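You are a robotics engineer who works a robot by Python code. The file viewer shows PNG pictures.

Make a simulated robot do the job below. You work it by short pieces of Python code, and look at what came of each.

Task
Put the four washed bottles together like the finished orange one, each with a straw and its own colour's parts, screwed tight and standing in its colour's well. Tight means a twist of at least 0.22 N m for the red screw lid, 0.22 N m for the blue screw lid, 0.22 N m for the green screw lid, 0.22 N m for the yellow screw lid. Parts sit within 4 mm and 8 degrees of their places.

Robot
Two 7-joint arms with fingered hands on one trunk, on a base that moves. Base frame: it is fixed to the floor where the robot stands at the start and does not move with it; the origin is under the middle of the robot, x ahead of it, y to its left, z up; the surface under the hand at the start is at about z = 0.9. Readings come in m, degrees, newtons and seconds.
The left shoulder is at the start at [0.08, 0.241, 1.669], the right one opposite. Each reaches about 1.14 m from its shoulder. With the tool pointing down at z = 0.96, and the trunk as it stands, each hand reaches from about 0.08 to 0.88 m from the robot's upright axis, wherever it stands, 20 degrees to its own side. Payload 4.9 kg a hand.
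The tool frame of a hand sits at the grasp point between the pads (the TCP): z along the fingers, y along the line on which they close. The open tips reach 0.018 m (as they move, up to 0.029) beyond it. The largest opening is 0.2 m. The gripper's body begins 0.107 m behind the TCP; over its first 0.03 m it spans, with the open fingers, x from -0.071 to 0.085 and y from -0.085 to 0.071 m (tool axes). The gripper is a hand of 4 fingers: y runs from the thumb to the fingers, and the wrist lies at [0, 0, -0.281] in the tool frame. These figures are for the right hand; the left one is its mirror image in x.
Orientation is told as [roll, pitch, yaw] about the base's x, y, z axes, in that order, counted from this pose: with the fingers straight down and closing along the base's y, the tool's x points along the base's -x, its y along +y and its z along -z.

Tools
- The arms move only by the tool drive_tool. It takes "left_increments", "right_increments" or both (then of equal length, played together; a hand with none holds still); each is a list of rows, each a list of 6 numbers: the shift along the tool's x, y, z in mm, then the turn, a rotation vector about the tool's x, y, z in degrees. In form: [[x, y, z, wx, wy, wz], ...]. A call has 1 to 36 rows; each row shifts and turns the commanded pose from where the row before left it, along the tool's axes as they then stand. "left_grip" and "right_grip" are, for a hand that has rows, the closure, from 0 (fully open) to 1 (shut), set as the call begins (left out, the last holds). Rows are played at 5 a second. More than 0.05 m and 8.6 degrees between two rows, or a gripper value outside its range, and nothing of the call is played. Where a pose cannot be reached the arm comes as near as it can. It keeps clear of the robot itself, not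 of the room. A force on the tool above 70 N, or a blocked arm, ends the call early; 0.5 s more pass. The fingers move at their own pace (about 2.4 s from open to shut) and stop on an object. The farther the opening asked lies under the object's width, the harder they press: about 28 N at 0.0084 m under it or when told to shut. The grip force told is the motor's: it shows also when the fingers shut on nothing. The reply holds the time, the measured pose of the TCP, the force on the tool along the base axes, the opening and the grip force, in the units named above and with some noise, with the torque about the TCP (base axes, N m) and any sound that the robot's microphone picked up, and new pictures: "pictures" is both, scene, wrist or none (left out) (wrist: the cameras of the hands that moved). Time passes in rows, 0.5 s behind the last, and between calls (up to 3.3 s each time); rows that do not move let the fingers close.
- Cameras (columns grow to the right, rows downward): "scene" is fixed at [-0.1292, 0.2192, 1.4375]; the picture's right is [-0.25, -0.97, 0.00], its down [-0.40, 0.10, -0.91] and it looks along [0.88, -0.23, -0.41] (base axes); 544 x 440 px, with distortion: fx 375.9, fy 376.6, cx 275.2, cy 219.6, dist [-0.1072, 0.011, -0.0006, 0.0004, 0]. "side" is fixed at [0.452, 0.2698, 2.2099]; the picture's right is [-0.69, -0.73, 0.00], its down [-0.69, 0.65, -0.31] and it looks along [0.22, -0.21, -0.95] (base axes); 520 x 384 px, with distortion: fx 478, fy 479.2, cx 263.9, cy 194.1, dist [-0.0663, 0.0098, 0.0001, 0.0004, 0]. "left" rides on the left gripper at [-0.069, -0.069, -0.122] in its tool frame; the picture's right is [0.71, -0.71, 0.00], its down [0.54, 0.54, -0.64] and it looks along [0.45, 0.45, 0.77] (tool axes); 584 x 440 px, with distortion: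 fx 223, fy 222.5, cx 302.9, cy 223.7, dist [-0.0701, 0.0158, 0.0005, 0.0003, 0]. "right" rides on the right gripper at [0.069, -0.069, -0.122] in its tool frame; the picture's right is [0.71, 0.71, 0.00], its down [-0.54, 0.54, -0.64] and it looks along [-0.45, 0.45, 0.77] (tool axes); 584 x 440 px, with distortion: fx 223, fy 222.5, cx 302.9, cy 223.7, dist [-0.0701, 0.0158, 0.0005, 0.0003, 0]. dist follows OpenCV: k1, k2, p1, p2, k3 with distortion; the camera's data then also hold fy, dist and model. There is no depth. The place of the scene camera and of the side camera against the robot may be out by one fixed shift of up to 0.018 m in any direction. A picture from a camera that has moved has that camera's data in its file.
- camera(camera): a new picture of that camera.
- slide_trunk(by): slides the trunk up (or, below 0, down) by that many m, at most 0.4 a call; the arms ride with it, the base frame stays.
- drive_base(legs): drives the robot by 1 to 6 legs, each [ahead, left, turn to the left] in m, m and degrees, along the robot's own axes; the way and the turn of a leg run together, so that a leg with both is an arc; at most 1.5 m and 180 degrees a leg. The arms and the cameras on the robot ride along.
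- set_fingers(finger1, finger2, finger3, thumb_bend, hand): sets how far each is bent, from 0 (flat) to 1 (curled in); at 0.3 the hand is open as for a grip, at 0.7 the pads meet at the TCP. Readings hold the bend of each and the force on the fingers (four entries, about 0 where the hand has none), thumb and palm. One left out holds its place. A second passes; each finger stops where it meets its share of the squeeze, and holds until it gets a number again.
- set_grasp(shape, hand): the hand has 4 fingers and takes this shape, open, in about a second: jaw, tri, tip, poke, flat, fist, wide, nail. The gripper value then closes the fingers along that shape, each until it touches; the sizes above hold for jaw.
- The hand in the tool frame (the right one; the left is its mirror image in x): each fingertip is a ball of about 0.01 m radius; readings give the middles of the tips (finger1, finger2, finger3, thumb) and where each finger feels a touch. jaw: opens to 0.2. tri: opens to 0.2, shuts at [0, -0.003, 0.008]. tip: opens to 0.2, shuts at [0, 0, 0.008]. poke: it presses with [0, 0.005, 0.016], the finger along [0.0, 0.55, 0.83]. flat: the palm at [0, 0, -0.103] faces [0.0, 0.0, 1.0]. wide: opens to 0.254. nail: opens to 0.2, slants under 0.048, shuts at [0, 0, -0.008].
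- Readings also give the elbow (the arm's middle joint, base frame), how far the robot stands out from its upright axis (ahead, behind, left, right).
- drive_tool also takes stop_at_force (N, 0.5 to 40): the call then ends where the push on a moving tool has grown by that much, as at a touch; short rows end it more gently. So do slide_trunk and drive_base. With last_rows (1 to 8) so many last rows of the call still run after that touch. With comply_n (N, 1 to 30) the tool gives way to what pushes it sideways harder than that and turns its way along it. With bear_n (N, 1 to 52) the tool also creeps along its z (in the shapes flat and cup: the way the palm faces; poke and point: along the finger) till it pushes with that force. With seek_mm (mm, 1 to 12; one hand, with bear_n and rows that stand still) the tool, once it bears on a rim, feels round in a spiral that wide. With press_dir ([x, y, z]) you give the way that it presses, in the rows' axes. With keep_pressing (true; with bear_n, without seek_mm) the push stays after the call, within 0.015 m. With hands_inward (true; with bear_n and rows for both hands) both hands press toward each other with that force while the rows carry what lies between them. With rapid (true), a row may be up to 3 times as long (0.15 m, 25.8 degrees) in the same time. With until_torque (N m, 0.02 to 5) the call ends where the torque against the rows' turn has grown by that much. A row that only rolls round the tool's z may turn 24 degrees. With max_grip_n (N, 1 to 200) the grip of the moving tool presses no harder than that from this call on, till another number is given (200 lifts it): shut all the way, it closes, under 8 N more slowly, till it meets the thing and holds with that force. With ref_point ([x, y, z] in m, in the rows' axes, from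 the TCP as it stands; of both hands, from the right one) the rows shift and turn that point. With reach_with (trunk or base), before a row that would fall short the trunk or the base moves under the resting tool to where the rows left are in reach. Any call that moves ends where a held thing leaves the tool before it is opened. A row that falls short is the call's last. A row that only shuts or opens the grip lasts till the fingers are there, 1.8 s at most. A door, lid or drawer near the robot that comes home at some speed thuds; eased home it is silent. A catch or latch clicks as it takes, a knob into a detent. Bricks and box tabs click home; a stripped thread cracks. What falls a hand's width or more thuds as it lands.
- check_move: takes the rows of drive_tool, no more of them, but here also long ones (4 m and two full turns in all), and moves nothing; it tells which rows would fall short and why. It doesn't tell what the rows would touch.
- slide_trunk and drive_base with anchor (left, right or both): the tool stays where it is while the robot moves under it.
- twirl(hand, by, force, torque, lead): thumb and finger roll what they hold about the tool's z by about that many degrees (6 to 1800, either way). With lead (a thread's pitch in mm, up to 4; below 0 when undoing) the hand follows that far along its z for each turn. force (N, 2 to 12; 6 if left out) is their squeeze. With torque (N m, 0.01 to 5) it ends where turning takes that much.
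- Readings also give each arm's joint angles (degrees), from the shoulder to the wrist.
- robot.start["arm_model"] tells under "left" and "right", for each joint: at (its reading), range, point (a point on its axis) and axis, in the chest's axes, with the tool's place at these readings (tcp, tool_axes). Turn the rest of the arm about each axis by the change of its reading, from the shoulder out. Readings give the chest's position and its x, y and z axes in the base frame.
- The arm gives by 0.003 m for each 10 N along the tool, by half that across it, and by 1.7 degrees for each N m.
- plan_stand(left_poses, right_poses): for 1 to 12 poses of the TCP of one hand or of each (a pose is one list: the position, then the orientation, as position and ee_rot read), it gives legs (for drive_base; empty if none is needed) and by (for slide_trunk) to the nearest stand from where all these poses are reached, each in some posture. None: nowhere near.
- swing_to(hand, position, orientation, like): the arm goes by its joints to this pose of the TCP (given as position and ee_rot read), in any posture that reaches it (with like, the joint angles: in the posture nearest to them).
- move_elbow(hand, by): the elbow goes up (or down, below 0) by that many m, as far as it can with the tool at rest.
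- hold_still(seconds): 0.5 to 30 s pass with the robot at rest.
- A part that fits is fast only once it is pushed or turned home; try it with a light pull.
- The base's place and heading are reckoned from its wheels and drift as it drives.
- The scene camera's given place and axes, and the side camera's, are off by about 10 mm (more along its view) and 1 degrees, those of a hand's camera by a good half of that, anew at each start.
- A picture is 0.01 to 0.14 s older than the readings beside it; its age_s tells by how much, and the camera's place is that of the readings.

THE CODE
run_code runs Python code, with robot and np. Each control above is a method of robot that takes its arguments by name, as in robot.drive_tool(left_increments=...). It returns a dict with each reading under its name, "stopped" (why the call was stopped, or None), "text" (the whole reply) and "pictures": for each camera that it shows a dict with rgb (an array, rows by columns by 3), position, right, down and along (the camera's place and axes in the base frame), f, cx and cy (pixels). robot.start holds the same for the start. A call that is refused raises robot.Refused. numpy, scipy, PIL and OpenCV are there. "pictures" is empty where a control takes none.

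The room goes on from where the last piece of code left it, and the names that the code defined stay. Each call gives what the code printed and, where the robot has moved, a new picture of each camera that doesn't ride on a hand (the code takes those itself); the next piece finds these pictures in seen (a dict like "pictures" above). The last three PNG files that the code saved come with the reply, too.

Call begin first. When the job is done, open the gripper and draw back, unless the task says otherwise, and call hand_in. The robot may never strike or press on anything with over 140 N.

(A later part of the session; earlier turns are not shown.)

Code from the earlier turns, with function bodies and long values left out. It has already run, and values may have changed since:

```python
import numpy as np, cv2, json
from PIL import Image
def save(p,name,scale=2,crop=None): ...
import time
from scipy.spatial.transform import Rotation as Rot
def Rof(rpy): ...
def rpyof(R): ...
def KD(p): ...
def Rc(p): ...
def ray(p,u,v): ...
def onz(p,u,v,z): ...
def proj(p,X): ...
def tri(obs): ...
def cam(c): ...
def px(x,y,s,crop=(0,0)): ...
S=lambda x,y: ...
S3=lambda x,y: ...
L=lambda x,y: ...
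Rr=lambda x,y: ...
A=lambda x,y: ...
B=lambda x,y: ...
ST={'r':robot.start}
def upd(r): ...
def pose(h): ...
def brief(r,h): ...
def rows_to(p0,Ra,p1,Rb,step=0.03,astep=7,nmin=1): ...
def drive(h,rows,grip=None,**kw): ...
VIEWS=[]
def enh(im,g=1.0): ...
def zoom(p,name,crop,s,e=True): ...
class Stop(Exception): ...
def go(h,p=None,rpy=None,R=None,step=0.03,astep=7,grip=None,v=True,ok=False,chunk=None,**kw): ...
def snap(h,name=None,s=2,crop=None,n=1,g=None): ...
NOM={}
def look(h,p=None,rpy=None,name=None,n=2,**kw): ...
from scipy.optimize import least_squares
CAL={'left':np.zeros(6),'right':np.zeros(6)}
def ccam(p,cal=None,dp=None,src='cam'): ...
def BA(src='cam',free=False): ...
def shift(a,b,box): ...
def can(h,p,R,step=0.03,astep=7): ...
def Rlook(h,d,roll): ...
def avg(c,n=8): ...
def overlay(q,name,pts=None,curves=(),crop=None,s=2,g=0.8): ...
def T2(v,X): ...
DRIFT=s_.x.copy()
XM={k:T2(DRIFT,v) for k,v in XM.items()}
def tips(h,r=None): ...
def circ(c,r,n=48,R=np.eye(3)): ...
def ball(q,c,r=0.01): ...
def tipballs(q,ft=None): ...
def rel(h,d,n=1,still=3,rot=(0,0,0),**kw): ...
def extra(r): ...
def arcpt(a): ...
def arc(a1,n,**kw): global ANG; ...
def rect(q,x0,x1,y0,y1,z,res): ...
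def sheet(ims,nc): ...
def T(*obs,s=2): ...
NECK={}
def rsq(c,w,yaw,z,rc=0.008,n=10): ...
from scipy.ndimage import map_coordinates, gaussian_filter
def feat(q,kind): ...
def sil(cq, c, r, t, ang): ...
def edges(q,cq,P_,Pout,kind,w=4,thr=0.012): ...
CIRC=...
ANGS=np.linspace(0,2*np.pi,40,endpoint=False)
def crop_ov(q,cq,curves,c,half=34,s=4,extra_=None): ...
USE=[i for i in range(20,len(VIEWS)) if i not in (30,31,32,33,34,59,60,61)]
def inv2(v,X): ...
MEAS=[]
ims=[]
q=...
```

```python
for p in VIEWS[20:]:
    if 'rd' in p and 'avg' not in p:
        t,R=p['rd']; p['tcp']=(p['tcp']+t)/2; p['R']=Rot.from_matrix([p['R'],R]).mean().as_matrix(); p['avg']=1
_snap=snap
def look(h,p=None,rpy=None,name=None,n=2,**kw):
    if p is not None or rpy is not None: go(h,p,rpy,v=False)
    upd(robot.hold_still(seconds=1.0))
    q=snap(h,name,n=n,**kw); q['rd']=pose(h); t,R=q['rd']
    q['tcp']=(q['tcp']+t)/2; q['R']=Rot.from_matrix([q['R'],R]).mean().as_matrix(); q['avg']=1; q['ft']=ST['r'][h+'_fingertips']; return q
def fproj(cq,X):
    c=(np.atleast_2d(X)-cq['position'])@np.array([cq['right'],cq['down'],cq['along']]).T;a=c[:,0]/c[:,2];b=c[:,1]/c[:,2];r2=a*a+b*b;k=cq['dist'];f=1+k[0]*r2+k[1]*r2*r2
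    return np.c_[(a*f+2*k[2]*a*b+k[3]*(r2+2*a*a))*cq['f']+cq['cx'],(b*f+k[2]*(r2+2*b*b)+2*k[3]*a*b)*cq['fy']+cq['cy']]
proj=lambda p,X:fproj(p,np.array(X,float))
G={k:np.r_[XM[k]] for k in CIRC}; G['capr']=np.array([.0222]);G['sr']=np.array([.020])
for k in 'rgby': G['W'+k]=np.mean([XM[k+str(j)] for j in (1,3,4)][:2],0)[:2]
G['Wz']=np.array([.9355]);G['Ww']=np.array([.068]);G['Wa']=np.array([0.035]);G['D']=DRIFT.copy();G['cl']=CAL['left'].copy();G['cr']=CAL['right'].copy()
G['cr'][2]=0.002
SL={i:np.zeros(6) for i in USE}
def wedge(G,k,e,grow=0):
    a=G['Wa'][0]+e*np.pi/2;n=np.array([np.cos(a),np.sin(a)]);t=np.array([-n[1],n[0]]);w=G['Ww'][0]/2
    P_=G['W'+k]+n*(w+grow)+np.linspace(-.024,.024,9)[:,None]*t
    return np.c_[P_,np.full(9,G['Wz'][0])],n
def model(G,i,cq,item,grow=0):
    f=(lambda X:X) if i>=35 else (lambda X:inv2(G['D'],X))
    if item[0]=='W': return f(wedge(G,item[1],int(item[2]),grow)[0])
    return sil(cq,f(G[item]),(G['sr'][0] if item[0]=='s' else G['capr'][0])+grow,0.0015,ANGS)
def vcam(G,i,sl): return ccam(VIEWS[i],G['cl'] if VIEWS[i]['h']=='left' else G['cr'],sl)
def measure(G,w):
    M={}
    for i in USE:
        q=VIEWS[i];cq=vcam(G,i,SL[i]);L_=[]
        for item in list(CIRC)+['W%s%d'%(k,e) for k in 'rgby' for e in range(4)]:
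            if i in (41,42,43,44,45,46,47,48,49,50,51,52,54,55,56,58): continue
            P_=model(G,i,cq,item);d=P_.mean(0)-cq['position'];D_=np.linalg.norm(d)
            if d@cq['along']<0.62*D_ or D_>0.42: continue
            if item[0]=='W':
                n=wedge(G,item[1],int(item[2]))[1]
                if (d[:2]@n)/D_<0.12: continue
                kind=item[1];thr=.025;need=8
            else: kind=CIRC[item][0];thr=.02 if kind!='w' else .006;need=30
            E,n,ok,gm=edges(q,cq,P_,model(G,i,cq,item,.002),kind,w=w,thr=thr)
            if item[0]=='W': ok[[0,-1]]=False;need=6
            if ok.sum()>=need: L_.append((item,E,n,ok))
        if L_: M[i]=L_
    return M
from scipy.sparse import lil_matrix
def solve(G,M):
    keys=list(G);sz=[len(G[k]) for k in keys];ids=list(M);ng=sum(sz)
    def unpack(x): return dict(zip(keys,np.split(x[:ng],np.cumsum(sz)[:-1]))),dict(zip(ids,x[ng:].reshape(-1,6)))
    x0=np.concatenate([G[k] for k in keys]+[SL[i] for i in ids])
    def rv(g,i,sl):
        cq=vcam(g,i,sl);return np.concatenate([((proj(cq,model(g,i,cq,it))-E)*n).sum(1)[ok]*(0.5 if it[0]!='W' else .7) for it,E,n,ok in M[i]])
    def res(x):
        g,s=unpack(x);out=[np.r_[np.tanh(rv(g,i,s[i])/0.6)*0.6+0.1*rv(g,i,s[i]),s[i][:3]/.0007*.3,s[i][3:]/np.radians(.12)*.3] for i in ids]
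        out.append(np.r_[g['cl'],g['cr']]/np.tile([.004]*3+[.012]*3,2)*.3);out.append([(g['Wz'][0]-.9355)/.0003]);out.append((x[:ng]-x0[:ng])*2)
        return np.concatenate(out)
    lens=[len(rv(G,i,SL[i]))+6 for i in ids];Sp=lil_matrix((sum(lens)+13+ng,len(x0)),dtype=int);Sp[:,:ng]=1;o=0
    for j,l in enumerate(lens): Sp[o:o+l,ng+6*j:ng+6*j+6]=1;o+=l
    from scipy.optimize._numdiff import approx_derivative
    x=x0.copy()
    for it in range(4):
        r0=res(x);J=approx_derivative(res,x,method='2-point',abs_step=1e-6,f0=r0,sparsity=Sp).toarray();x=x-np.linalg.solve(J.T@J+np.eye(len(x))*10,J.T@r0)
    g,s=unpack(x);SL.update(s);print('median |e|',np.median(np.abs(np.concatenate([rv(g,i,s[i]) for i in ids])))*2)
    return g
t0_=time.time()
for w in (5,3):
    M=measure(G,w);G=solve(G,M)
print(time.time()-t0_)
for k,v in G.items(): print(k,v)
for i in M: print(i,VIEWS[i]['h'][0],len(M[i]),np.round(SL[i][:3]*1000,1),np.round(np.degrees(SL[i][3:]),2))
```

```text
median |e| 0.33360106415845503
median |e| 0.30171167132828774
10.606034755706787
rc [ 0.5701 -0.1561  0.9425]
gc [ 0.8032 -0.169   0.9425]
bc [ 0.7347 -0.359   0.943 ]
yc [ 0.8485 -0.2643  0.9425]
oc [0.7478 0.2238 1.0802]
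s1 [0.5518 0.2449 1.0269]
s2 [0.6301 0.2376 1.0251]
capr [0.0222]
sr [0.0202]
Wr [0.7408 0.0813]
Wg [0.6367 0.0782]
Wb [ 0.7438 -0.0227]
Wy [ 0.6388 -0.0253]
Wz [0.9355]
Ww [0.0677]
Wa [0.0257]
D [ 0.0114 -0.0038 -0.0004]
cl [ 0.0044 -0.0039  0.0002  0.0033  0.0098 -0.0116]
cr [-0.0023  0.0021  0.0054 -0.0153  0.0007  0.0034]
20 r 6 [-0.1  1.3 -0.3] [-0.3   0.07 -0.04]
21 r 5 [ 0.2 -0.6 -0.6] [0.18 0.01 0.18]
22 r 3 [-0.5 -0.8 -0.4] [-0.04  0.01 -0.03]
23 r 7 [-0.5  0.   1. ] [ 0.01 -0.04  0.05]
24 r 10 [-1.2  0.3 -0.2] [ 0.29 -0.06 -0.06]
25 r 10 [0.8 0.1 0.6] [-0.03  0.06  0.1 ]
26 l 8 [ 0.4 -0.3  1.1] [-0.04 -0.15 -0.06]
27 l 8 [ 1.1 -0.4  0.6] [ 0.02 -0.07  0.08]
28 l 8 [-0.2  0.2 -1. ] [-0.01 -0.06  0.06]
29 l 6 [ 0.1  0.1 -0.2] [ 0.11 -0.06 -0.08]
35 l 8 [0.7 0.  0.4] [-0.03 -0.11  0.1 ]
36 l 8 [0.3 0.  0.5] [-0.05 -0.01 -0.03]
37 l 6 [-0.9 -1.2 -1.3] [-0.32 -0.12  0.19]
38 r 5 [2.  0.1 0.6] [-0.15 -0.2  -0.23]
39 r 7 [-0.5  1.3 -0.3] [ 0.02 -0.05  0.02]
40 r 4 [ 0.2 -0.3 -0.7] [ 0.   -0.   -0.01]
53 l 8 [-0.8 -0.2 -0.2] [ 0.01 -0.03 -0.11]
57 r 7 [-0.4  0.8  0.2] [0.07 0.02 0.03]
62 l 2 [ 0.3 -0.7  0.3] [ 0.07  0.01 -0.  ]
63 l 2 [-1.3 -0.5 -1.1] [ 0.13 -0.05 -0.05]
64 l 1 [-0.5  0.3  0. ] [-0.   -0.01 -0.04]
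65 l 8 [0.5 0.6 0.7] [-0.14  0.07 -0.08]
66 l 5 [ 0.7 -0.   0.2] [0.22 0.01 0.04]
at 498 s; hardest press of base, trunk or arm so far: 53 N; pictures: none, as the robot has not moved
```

```python
CAL['left']=G['cl'].copy();CAL['right']=G['cr'].copy()
def vc(i): return ccam(VIEWS[i],None,SL.get(i))
def T(*obs,s=2): return tri([(vc(i),*px(x,y,s)) for i,x,y in obs])
for k,a,b in (('y',(536,123),(450,414)),('b',(760,288),(553,215)),('g',(522,364),(638,435)),('r',(707,440),(778,250))):
    X,e=T((62,*a),(63,*b));NECK[k]=X;print(k,X,e)
BOT={k:np.r_[NECK[k][:2],np.radians(a)] for k,a in dict(y=-27,b=-21,r=-37,g=-43).items()}
BG=np.array([0.054,0.966,0.980])
def face(b,bg,e,z,hw=0.015):
    a=b[2]+e*np.pi/2;n=np.array([np.cos(a),np.sin(a)]);t=np.array([-n[1],n[0]])
    return np.c_[b[:2]+n*bg[0]/2+np.linspace(-hw,hw,9)[:,None]*t,np.full(9,z)],n
def band_meas(BOT,BG,ids,w):
    M=[]
    for i in ids:
        q=VIEWS[i];cq=vc(i)
        for k,b in BOT.items():
            for e in range(4):
                for zi,sg in ((1,-1),(2,1)):
                    P_,n=face(b,BG,e,BG[zi]);d=P_.mean(0)-cq['position'];D_=np.linalg.norm(d)
                    if d@cq['along']<0.62*D_ or -(d[:2]@n)/D_<0.22 or D_>0.4: continue
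                    E,nn,ok,gm=edges(q,cq,P_,P_+[0,0,sg*.002],k,w=w,thr=.03);ok[[0,-1]]=False
                    if ok.sum()>=6: M.append((i,cq,k,e,zi,E,nn,ok))
    return M
def band_fit(BOT,BG,ids,ws=(6,3,3),freeg=True):
    ks=list(BOT)
    for w in ws:
        M=band_meas(BOT,BG,ids,w);x0=np.r_[BG,np.concatenate([BOT[k] for k in ks])]
        def res(x):
            B_=dict(zip(ks,x[3:].reshape(-1,3)))
            return np.r_[np.concatenate([((proj(cq,face(B_[k],x[:3],e,x[zi])[0])-E)*nn).sum(1)[ok] for i,cq,k,e,zi,E,nn,ok in M]),(x-x0)*np.r_[[100 if freeg else 1e5]*3,[100,100,2]*len(ks)]]
        s=least_squares(res,x0,loss='soft_l1',f_scale=.4,x_scale=.001);BG=s.x[:3];BOT=dict(zip(ks,s.x[3:].reshape(-1,3)))
    print('band',BG,'med',np.median(np.abs(s.fun)),{k:sum(m[2]==k for m in M) for k in ks})
    for k in ks: print(k,BOT[k][:2],np.degrees(BOT[k][2]))
    return BOT,BG
BOT,BG=band_fit(BOT,BG,(62,63,64,65,66))
ims=[]
for k in 'rgby':
    for i in (62,63,64):
        b=BOT[k];ims.append(crop_ov(VIEWS[i],vc(i),[rsq(b,BG[0],np.degrees(b[2]),z,n=5) for z in (.905,BG[1])]+[circ([*b[:2],1.025],.019,24)],[*b[:2],.975],50,3))
Image.fromarray(sheet(ims,3)).save('a.png')
```

```text
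y [0.738  0.4463 1.0313] [0.0008, 0.0008]
b [0.8482 0.3762 1.0246] [0.0, 0.0]
g [0.7199 0.3306 1.0277] [0.0015, 0.0015]
r [0.8355 0.2684 1.0223] [0.0033, 0.0033]
band [0.0623 0.9791 0.9963] med 0.11584988933085312 {'y': 4, 'b': 4, 'r': 10, 'g': 6}
y [0.7387 0.44  ] -26.825323827128862
b [0.8451 0.3729] -23.14277770971343
r [0.8319 0.2743] -37.50940980799442
g [0.7218 0.3311] -45.30801184054706
at 498 s; hardest press of base, trunk or arm so far: 53 N; pictures: a.png
```

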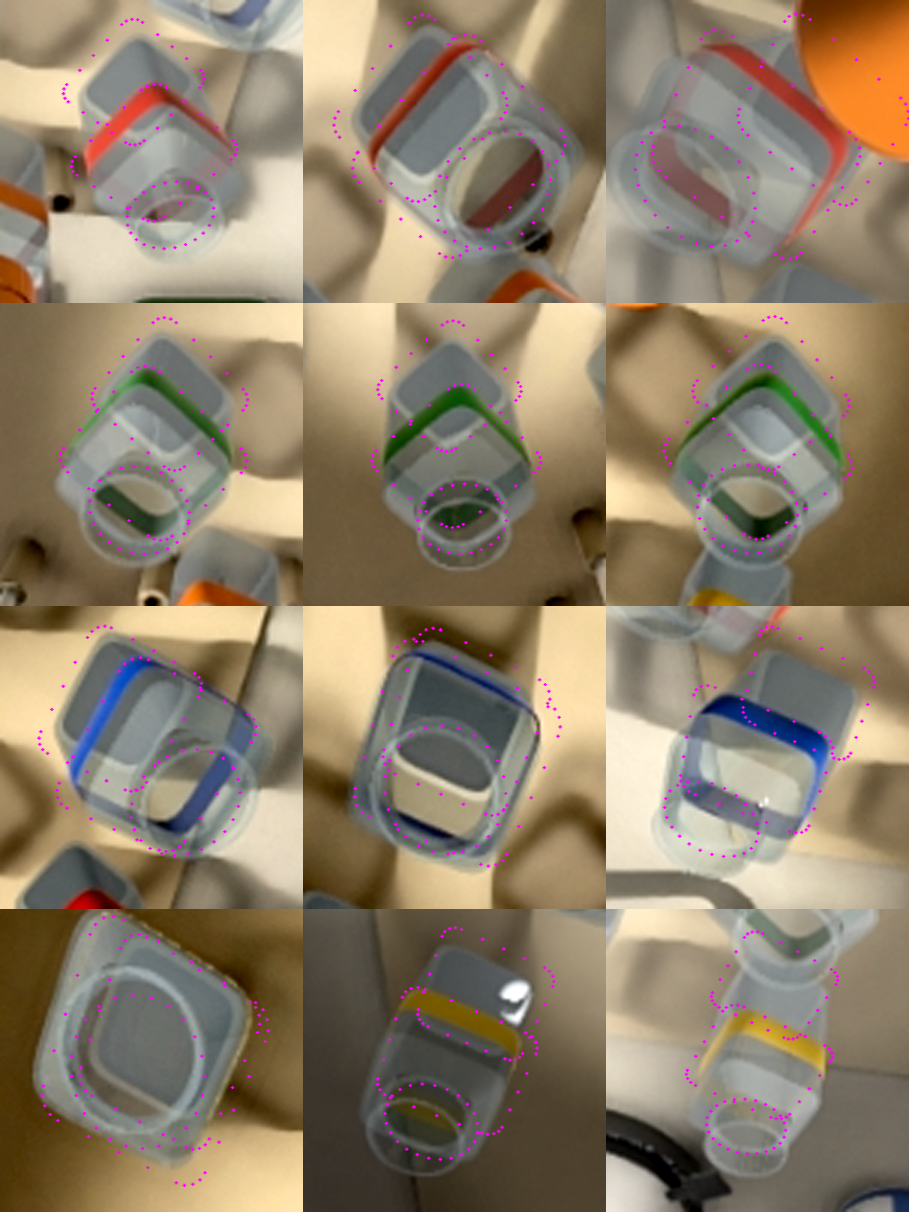

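```python
pk={'r':[(175,225),(200,190),(69,195)],'g':[(135,222),(162,230),(144,218)],'b':[(198,194),(135,181),(104,219)],'y':[(135,141),(115,221),(141,234)]}
for k in 'rgby':
    ob=[]
    for i,(x,y) in zip((62,63,64),pk[k]):
        u=proj(vc(i),[*BOT[k][:2],.975])[0];ob.append((vc(i),*px(x,y,3,(int(u[0])-50,int(u[1])-50))))
    X,e=tri(ob);NECK[k]=X;print(k,X,e)
ims=[]
for k in 'rgby':
    for i in (62,63,64):
        b=np.r_[NECK[k][:2],BOT[k][2]];ims.append(crop_ov(VIEWS[i],vc(i),[rsq(b,.053,np.degrees(b[2]),z,n=5) for z in (.906,)]+[circ([*b[:2],1.031],.0185,24)],[*b[:2],.975],50,3))
Image.fromarray(sheet(ims,3)).save('a.png')
```

```text
r [0.8342 0.274  1.0318] [0.0014, 0.0009, 0.0009]
g [0.7207 0.3303 1.0331] [0.0006, 0.0004, 0.0009]
b [0.8474 0.3751 1.0259] [0.0016, 0.0004, 0.0013]
y [0.7382 0.4458 1.0292] [0.001, 0.0012, 0.0008]
at 498 s; hardest press of base, trunk or arm so far: 53 N; pictures: a.png
```

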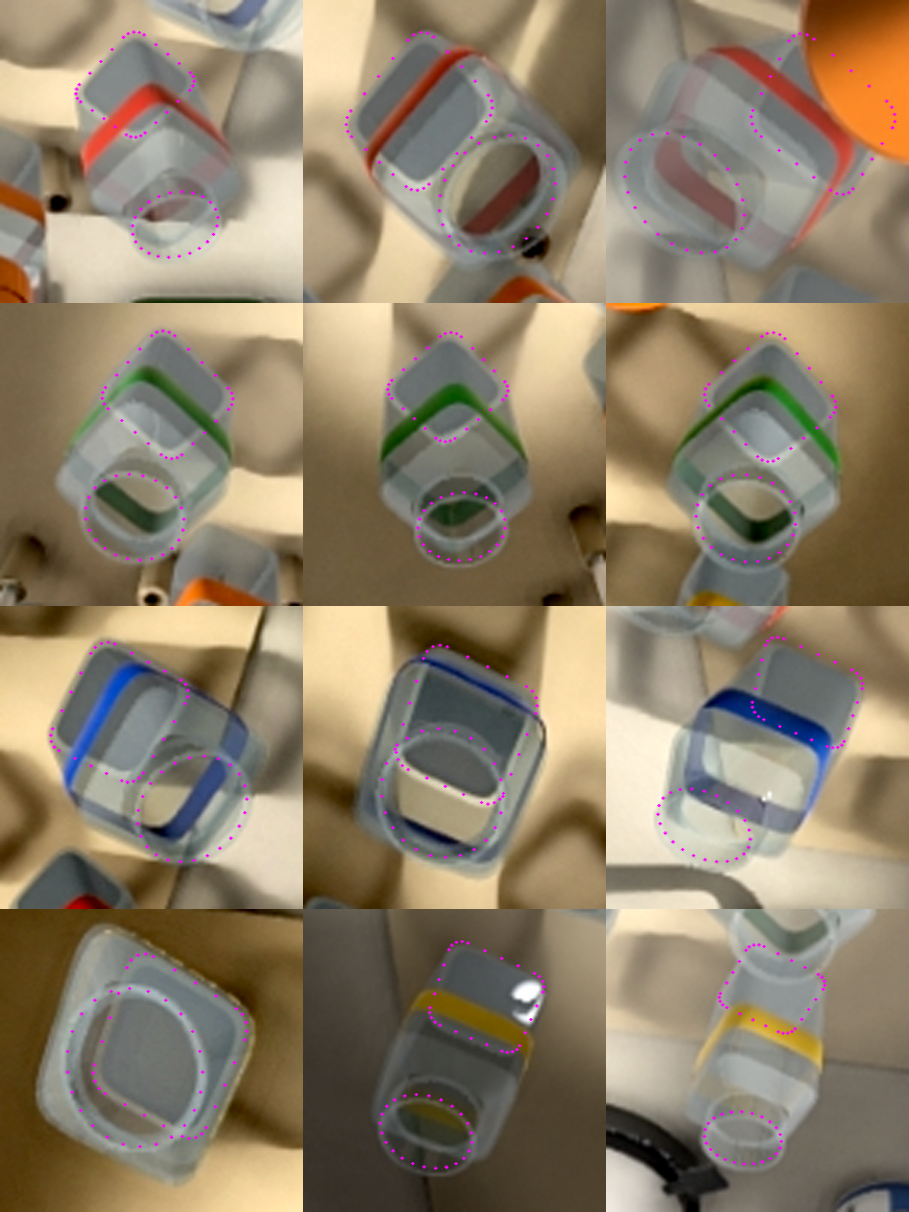

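```python
print('kettle handle',[onz(vc(63),*px(305,145,2),z) for z in (1.0,1.05,1.1)])
def nudge(h,p,rpy=None,tol=0.0009,n=2):
    # settle, then correct from the mean of the two pose readings
    for i in range(n+1):
        upd(robot.hold_still(seconds=0.7)); t,R=pose(h); c=cam(h); Rn,tn=NOM[h]
        U,_,Vt=np.linalg.svd(Rc(c)); R2=U@Vt@Rn.T; t=(t+np.array(c['position'])-R2@tn)/2; R=Rot.from_matrix([R,R2]).mean().as_matrix()
        e=np.array(p)-t; rv=np.zeros(3) if rpy is None else np.degrees(Rot.from_matrix(R.T@Rof(rpy)).as_rotvec())
        if (np.linalg.norm(e)<tol and np.linalg.norm(rv)<0.4) or i==n: break
        drive(h,[list(map(float,np.r_[R.T@e*1000,rv]*(0.85 if np.linalg.norm(e)<0.003 else 1)))])
    print('at',t,'err mm',np.round(e*1000,1),'rot',np.round(rpyof(R),1)); return t
def opening(h,w,**kw):
    r=drive(h,[[0]*6]*3,grip=float(1-w/0.2),**kw)
    for i in range(8):
        if abs(r[h+'_opening']-w)<0.003: break
        r=drive(h,[[0]*6]*4)
    return r
def fs(h,r=None):
    r=r or ST['r']; print(h,'pos',r[h+'_position'],'open',r[h+'_opening'],'gf',r[h+'_grip_force'],'ff',r[h+'_finger forces'],'F',r.get(h+'_mean force',r[h+'_ft_force']),'T',r[h+'_wrist_torque'],extra(r),r['stopped'])
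go('left',[0.68,0.40,1.14],[0,0,106.7],v=False)
upd(robot.set_grasp(shape='jaw',hand='left')); opening('left',0.064,max_grip_n=200)
go('left',[*NECK['y'][:2],1.07],[0,0,106.7],v=False); nudge('left',[*NECK['y'][:2],1.06],[0,0,106.7])
q=look('left',n=3); b=np.r_[NECK['y'][:2],BOT['y'][2]]
overlay(q,'a.png',curves=[circ([*b[:2],1.031],.0195,36),rsq(b,.052,np.degrees(b[2]),.905)]+tipballs(q),crop=(190,80,420,300),s=5)
```

```text
kettle handle [array([0.8762, 0.4971, 1.    ]), array([0.8805, 0.4685, 1.05  ]), array([0.8849, 0.44  , 1.1   ])]
at [0.7386 0.4459 1.0611] err mm [-0.4 -0.1 -1.1] rot [  0.2  -0.1 106.5]
view 67 [0.7382 0.4465 1.0603] [  0.2684  -0.0353 106.5526]
at 509 s; hardest press of base, trunk or arm so far: 53 N; pictures: scene, side, a.png
```

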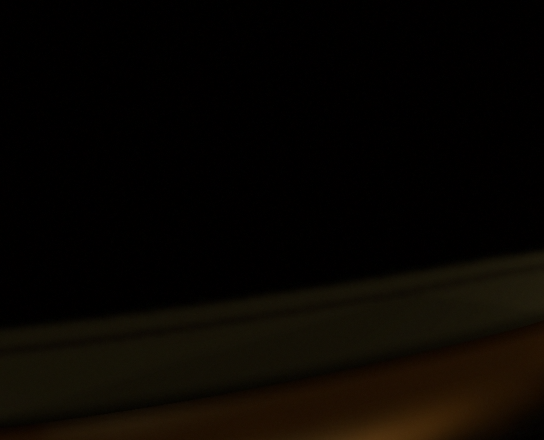

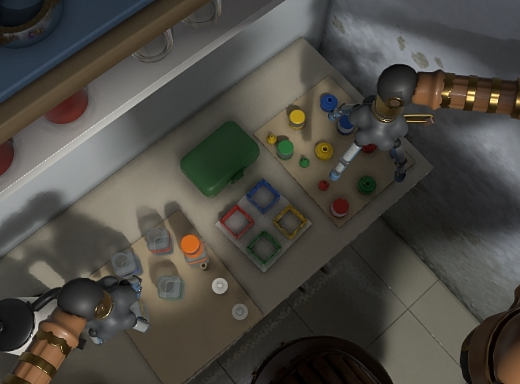

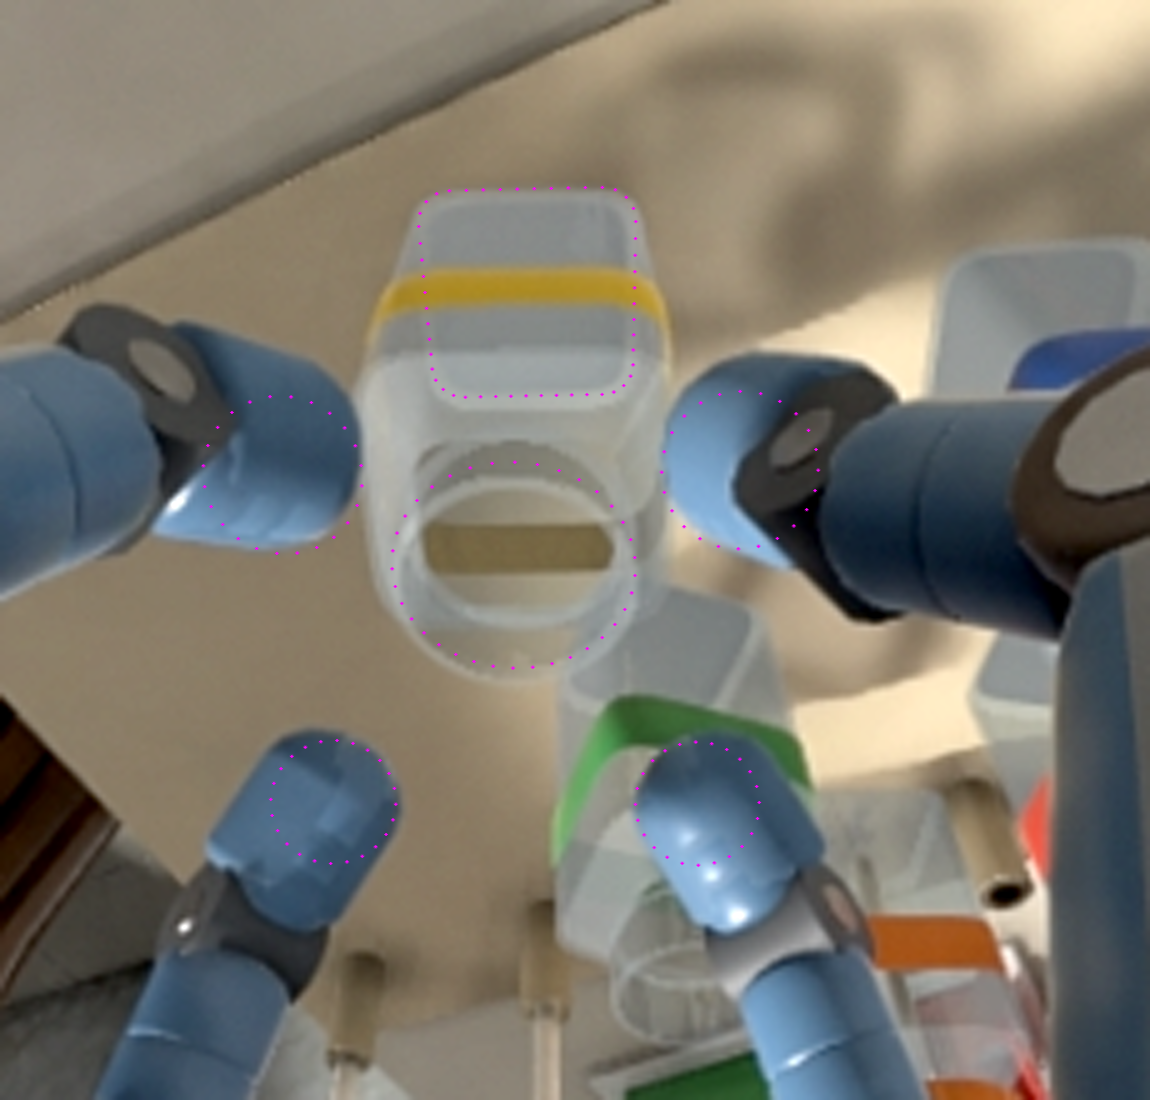

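```python
def down(h,z,f=2.5,stepmm=4,**kw):
    dz=(z-pose(h)[0][2])*1000; n=max(1,int(np.ceil(abs(dz)/stepmm)))
    return rel(h,[0,0,dz],n=n,still=0,stop_at_force=f,**kw)
def shut(h,f,n=8):
    r=drive(h,[[0]*6]*n,grip=1.0,max_grip_n=f)
    for i in range(8):
        o=r[h+'_opening']; r=drive(h,[[0]*6]*3)
        if abs(r[h+'_opening']-o)<0.0006 and r[h+'_grip_force']>0.6*f: break
    fs(h); return r
r=down('left',1.033); fs('left')
assert not r['stopped']
shut('left',10); print(ST['r']['left_fingertips'])
GZ=pose('left')[0][2]
r=rel('left',[0,0,20],n=4); fs('left')
q=look('left',n=3); t=q['tcp']
overlay(q,'a.png',curves=[circ(t+[0,0,1.035-GZ],.019,36),rsq(t,.052,np.degrees(b[2]),t[2]+.905-GZ)]+tipballs(q),crop=(190,80,420,300),s=5)
```

```text
left pos [0.7368, 0.4442, 1.0313] open 0.0648 gf 0.1 ff [0.0, 0.0, 0.0, 0.1, 0.1, 0.0] F [-0.7, 0.3, 0.0] T [-0.01, 0.01, -0.03] [] None
left pos [0.7383, 0.444, 1.0306] open 0.0349 gf 6.8 ff [6.4, 6.0, 5.6, 0.1, 6.6, 0.1] F [0.03, 0.07, -0.08] T [0.03, -0.02, -0.03] ['left_touch: [[-0.0201, -0.0001, 0.0095], [0.0003, 0.0187, 0.0082], [0.0191, 0.0001, 0.0068], [-0.0004, -0.0202, 0.0089]]'] None
[[-0.0273, 0.0005, 0.0083], [-0.0003, 0.0271, 0.0078], [0.0271, 0.0004, 0.0076], [0.0002, -0.0281, 0.0078]]
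left pos [0.7378, 0.4432, 1.0522] open 0.0344 gf 6.8 ff [6.3, 6.1, 5.7, 0.0, 6.6, 0.0] F [-0.24, 0.12, -0.26] T [0.0, -0.01, 0.0] ['left_touch: [[-0.0199, 0.0002, 0.0085], [-0.0005, 0.0204, 0.0088], [0.0187, 0.0001, 0.0091], [-0.0008, -0.0197, 0.0092]]'] None
view 68 [0.7378 0.4455 1.0523] [  0.2919  -0.1124 106.4342]
at 517 s; hardest press of base, trunk or arm so far: 53 N; pictures: scene, side, a.png
```

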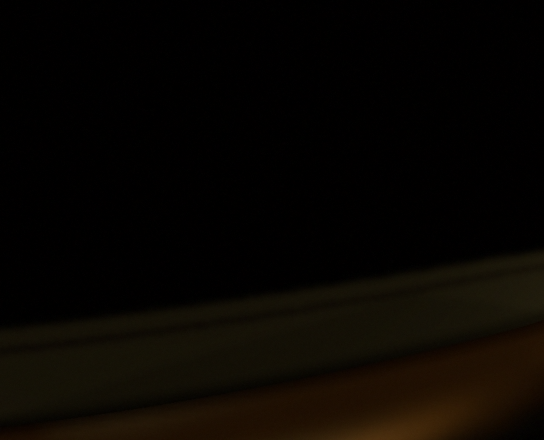

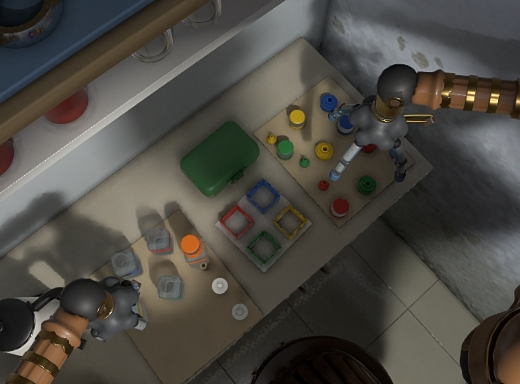

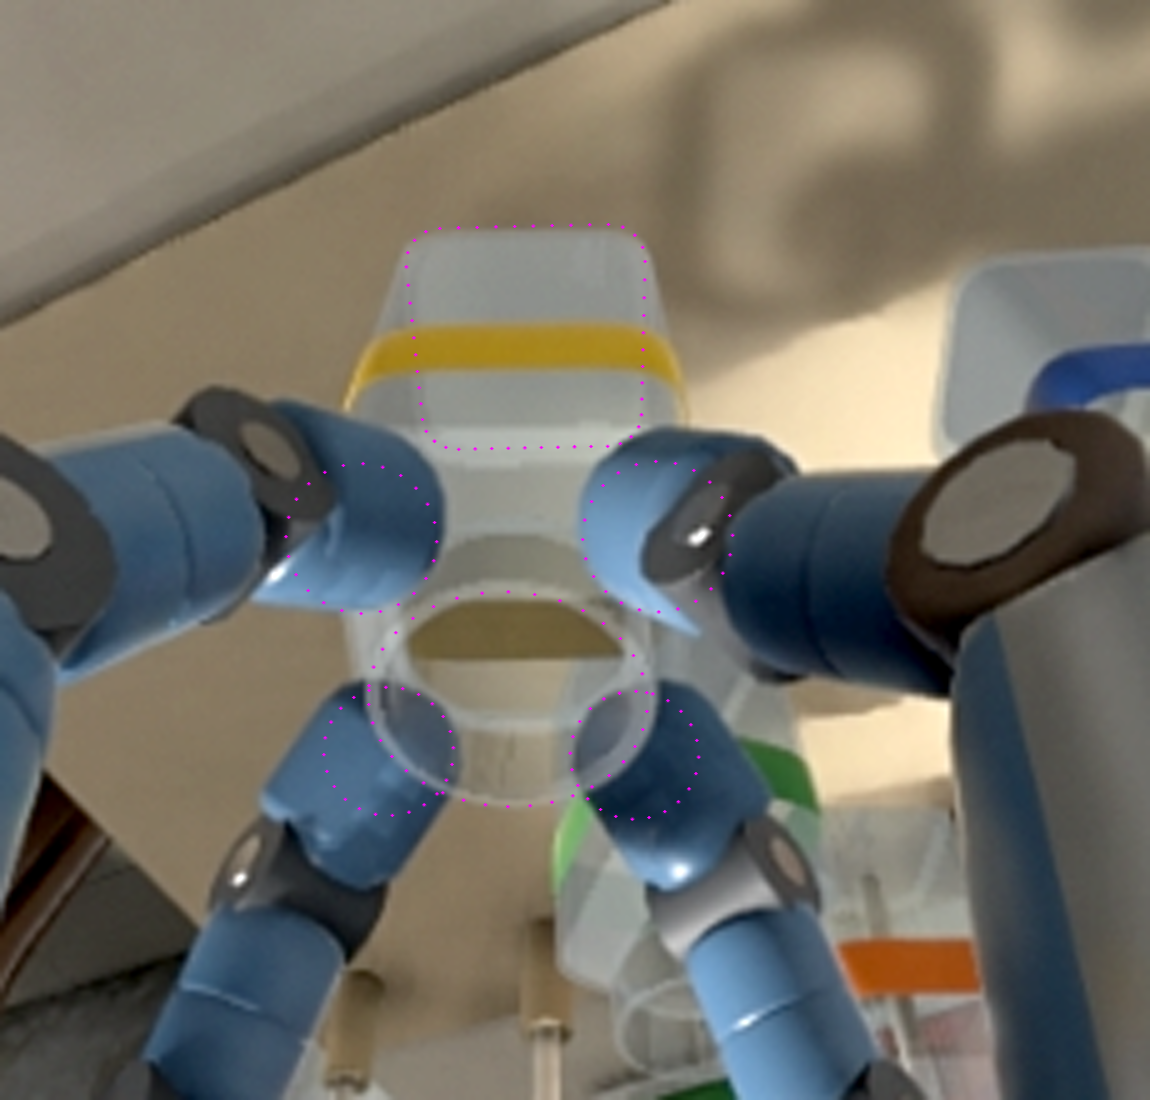

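```python
opening('right',0.07,max_grip_n=200); go('right',[0.66,-0.36,1.14],[0,0,0])
go('left',[0.735,0.445,1.19],v=False)
go('left',[0.65,0.35,1.195],[0,0,115],v=False)
go('left',[0.64,0.12,1.195],[0,0,135],v=False)
W=lambda k:G['W'+k]
go('left',[*W('y'),1.10],[0,0,135],v=False)
nudge('left',[*W('y'),GZ+0.040],[0,0,135]); fs('left')
def wellov(k,name):
    q=look('left',n=3); t=q['tcp']; ya=np.degrees(G['Wa'][0])
    overlay(q,name,curves=[rsq(W(k),.0677,ya,.9355,rc=.0005),rsq(t,.052,ya,t[2]+.905-GZ)],crop=(220,70,380,210),s=7)
wellov('y','a.png')
```

```text
right t=523.5 pos [ 0.6614 -0.3602  1.1413] rot [0.1, -0.1, 0.0] F [-1.0, 0.1, -0.8] T [0.05, -0.04, -0.04] open 0.0702 gf 0.0 stop None
   elbow [0.2581, -0.4133, 1.5298] out [0.724, 0.3, 0.586, 0.758] q [86.0, 96.2, -103.8, 100.7, 93.7, -75.0, -76.1]
at [ 0.6393 -0.026   1.0708] err mm [-0.6  0.7 -0.2] rot [ -0.2  -0.3 134.9]
left pos [0.6401, -0.0274, 1.0713] open 0.035 gf 9.9 ff [8.4, 8.6, 7.6, 0.0, 9.6, 0.0] F [0.17, -0.03, -0.61] T [0.02, 0.02, -0.02] ['left_touch: [[-0.0203, -0.0012, 0.0096], [-0.0014, 0.0203, 0.0095], [0.0193, 0.0001, 0.0088], [0.0001, -0.0182, 0.0076]]'] None
view 69 [ 0.6386 -0.0247  1.0705] [ -0.2131  -0.2154 134.8822]
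at 535 s; hardest press of base, trunk or arm so far: 53 N; pictures: scene, side, a.png
```

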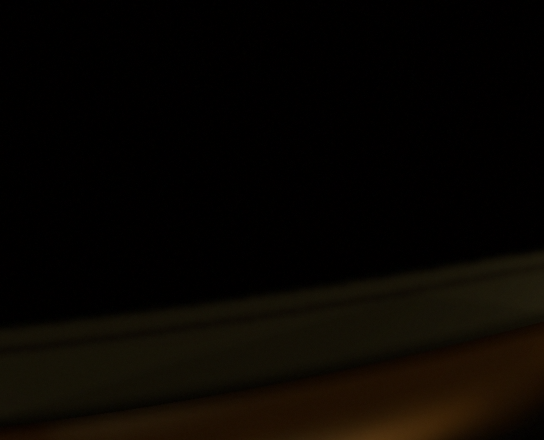

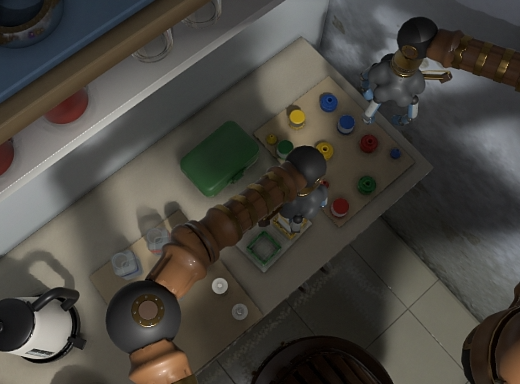

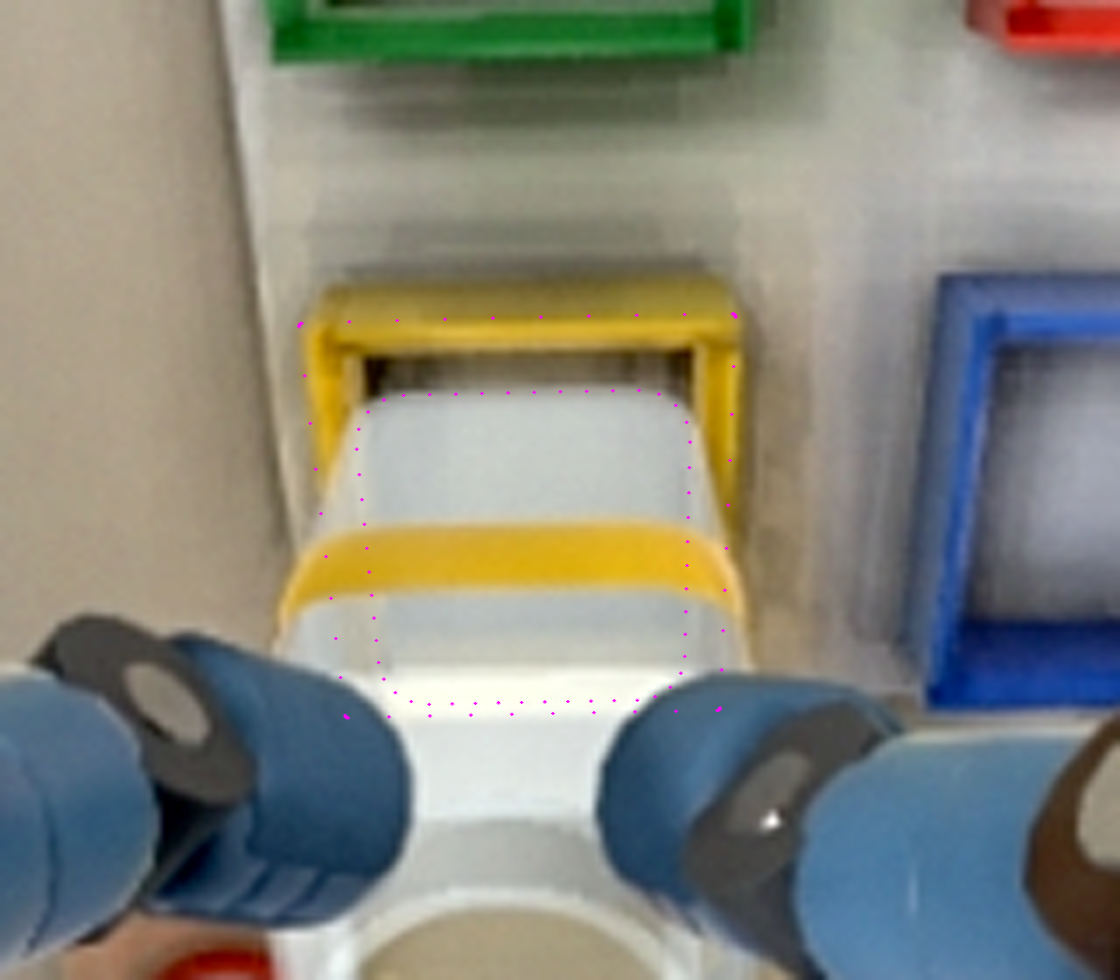

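```python
rel('left',[0.7,0,0],still=0)
r=down('left',GZ-0.006,f=3,stepmm=3); fs('left'); print('dz',pose('left')[0][2]-GZ)
r=drive('left',[[0]*6]*3); fs('left')
wellov('y','a.png')
```

```text
left pos [0.6414, -0.0254, 1.031] open 0.0346 gf 8.2 ff [7.7, 7.3, 7.8, 0.0, 8.2, 0.0] F [0.9, 0.9, 2.3] T [-0.03, 0.0, 0.02] ['left_touch: [[-0.0199, -0.001, 0.0096], [0.0008, 0.0193, 0.0093], [0.0199, 0.0006, 0.0097], [-0.0006, -0.0193, 0.008]]'] stopped in row 15 (left hand): the force on the tool changed by as much as was asked; the commanded pose now lies on the row's line, as far along as the tool got
dz 0.00039999999999995595
left pos [0.6413, -0.0253, 1.0311] open 0.0345 gf 6.6 ff [6.5, 6.3, 6.1, 0.0, 6.7, 0.0] F [-0.27, 0.17, 1.04] T [-0.02, 0.01, -0.02] ['left_touch: [[-0.0198, -0.0004, 0.0091], [-0.0003, 0.0196, 0.0081], [0.0193, 0.0005, 0.0087], [0.0003, -0.018, 0.0079]]'] None
view 70 [ 0.6408 -0.0243  1.0309] [  0.1484   0.0685 134.8696]
at 541 s; hardest press of base, trunk or arm so far: 53 N; pictures: scene, side, a.png
```

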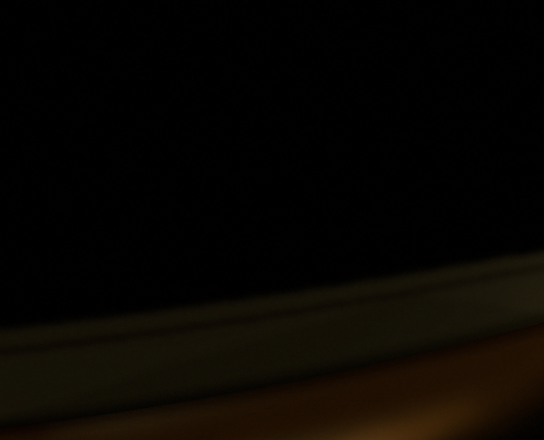

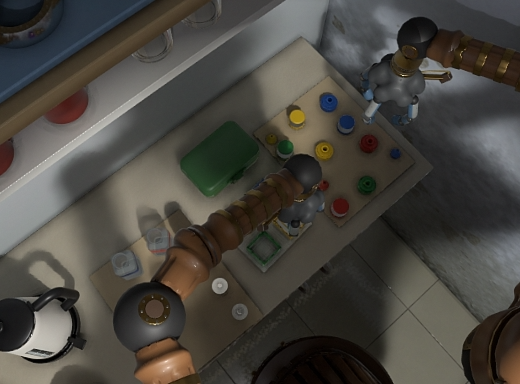

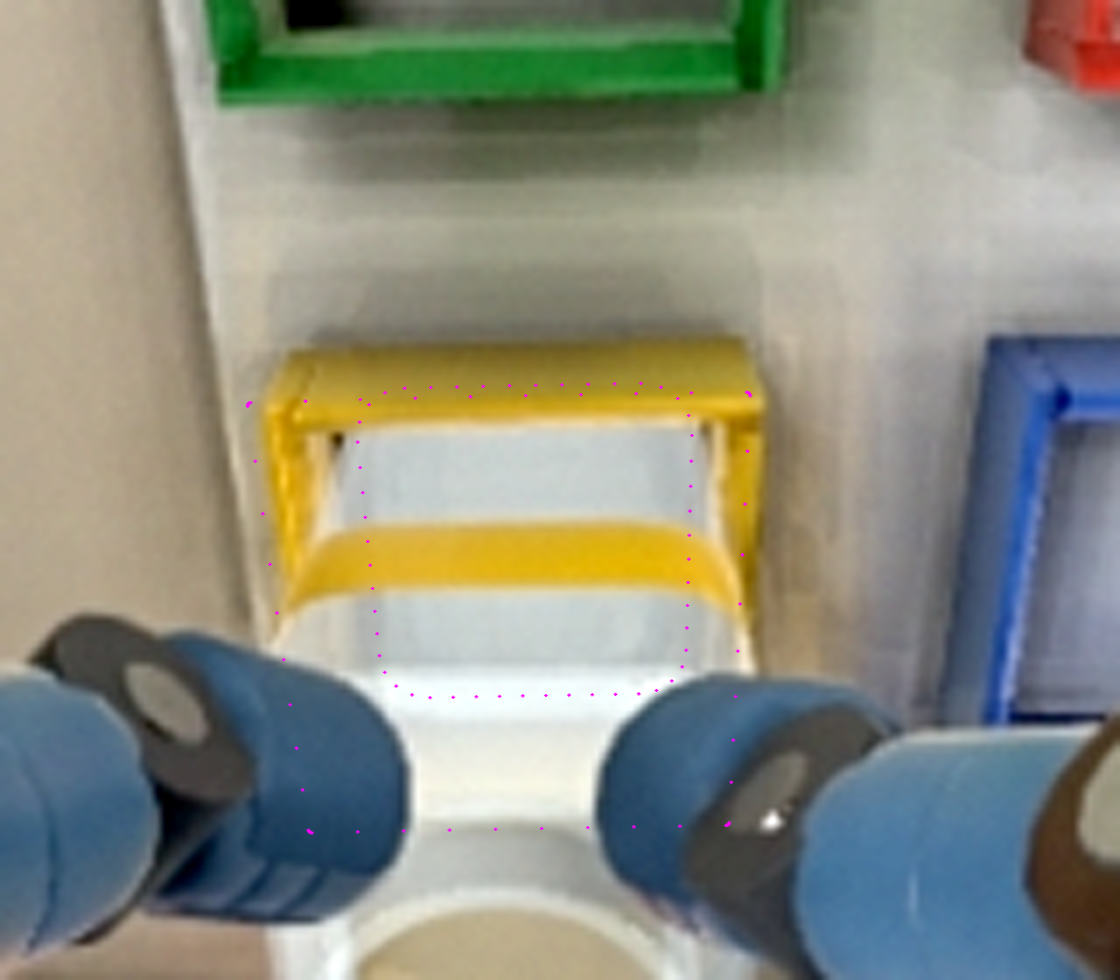

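```python
opening('left',0.062,max_grip_n=200); rel('left',[0,0,50],n=5,still=0)
def band_yaw(k,c,yaw0,dz):
    q=VIEWS[-1];cq=ccam(q);b=np.r_[c[:2],np.radians(yaw0)];out=[]
    for e in range(4):
        for z,sg in ((0.970,-1),(0.987,1)):
            P_,n=face(b,[.0535],e,z+dz);d=P_.mean(0)-cq['position']
            if -(d[:2]@n)/np.linalg.norm(d)<0.25: continue
            E,nn,ok,gm=edges(q,cq,P_,P_+[0,0,sg*.002],k,w=5,thr=.03);ok[[0,-1]]=False
            if ok.sum()<5: continue
            X=np.array([onz(cq,*u,z+dz) for u in E[ok]])[:,:2]-b[:2];t=np.array([-n[1],n[0]]);sl,off=np.polyfit(X@t,X@n,1)
            out.append((yaw0-np.degrees(np.arctan(sl)),(off-.02675)*1000))
    print('band yaw/offset',np.round(out,1).tolist()); return np.mean([o[0] for o in out])
def pick_bottle(k,yaw):
    global GZ
    c=NECK[k][:2]
    go('left',[*c,1.13],[0,0,yaw],v=False); go('left',[*c,1.065],v=False); nudge('left',[*c,1.06],[0,0,yaw],n=1)
    q=look('left',n=2); by=np.degrees(BOT[k][2])
    overlay(q,'a.png',curves=[circ([*c,1.034],.020,36),rsq(c,.052,by,.905)],crop=(190,80,420,300),s=4)
    band_yaw(k,c,by,0)
go('left',[0.65,0.05,1.15],[0,0,110],v=False); go('left',[0.74,0.33,1.15],[0,0,40],v=False)
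pick_bottle('b',21)
```

```text
at [0.8475 0.3758 1.059 ] err mm [-0.1 -0.7  1. ] rot [-0.1 -0.1 20.8]
view 71 [0.8473 0.3766 1.0583] [-0.1257 -0.0841 20.8502]
band yaw/offset [[-22.9, 0.4], [-22.9, 0.1]]
at 553 s; hardest press of base, trunk or arm so far: 53 N; pictures: scene, side, a.png
```

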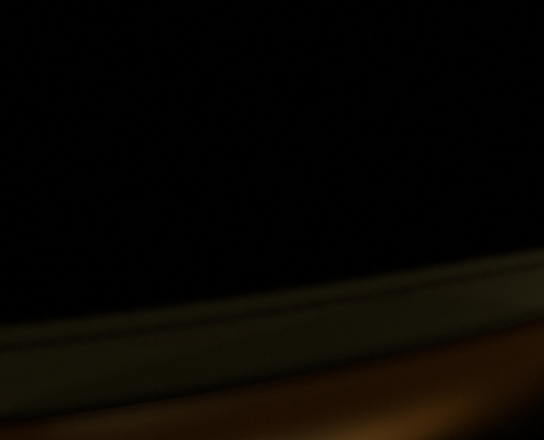

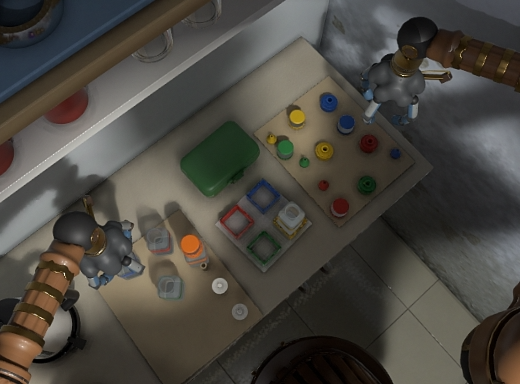

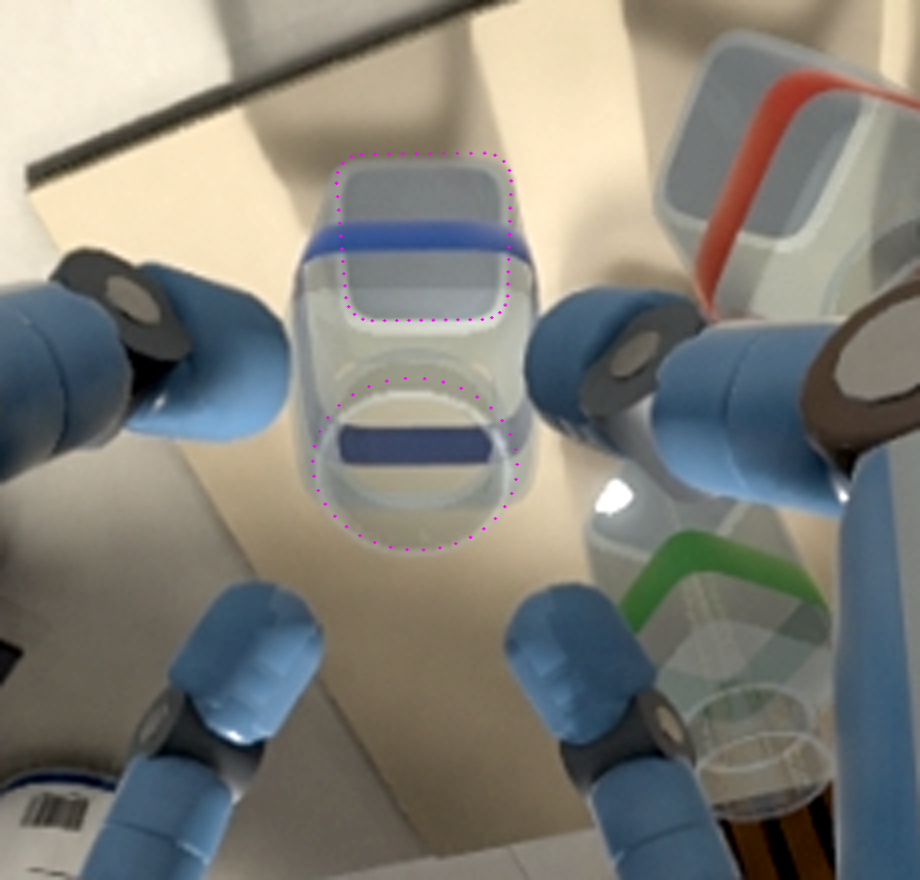

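```python
def grab_bottle():
    global GZ
    r=down('left',1.032); assert not r['stopped'],r['stopped']
    shut('left',10); GZ=pose('left')[0][2]; rel('left',[0,0,24],n=4,still=0)
    r=ST['r']; assert r['left_opening']>0.03
def over_well(k,yaw):
    go('left',[*W(k),GZ+0.06],[0,0,yaw],v=False); nudge('left',[*W(k),GZ+0.040],[0,0,yaw],n=1)
    wellov(k,'a.png'); t=VIEWS[-1]['tcp']; return band_yaw(k,t,1.5,t[2]-GZ)
rel('left',[-1.5,0.3,0],still=0); grab_bottle()
go('left',[0.83,0.385,1.13],v=False); go('left',[0.765,0.41,1.16],v=False); go('left',[0.74,0.41,1.195],v=False)
go('left',[0.65,0.35,1.195],[0,0,30],v=False); go('left',[0.64,0.12,1.195],[0,0,45],v=False); go('left',[*W('b'),1.185],[0,0,45],v=False)
over_well('b',45.2)
```

```text
left pos [0.8447, 0.3766, 1.034] open 0.0335 gf 7.2 ff [6.6, 6.7, 6.1, 0.0, 7.0, 0.0] F [0.25, -0.15, -0.14] T [0.0, 0.03, 0.02] ['left_touch: [[-0.0203, 0.0, 0.0078], [0.0004, 0.0197, 0.0081], [0.0192, 0.0007, 0.0077], [0.0002, -0.0194, 0.008]]'] None
at [ 0.7443 -0.0221  1.0743] err mm [-0.4 -0.6 -0.3] rot [-0.2 -0.  45.2]
view 72 [ 0.7449 -0.021   1.0744] [-0.1998 -0.0957 45.2177]
band yaw/offset [[0.9, 2.0], [1.0, 1.2]]
at 575 s; hardest press of base, trunk or arm so far: 53 N; pictures: scene, side, a.png
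```

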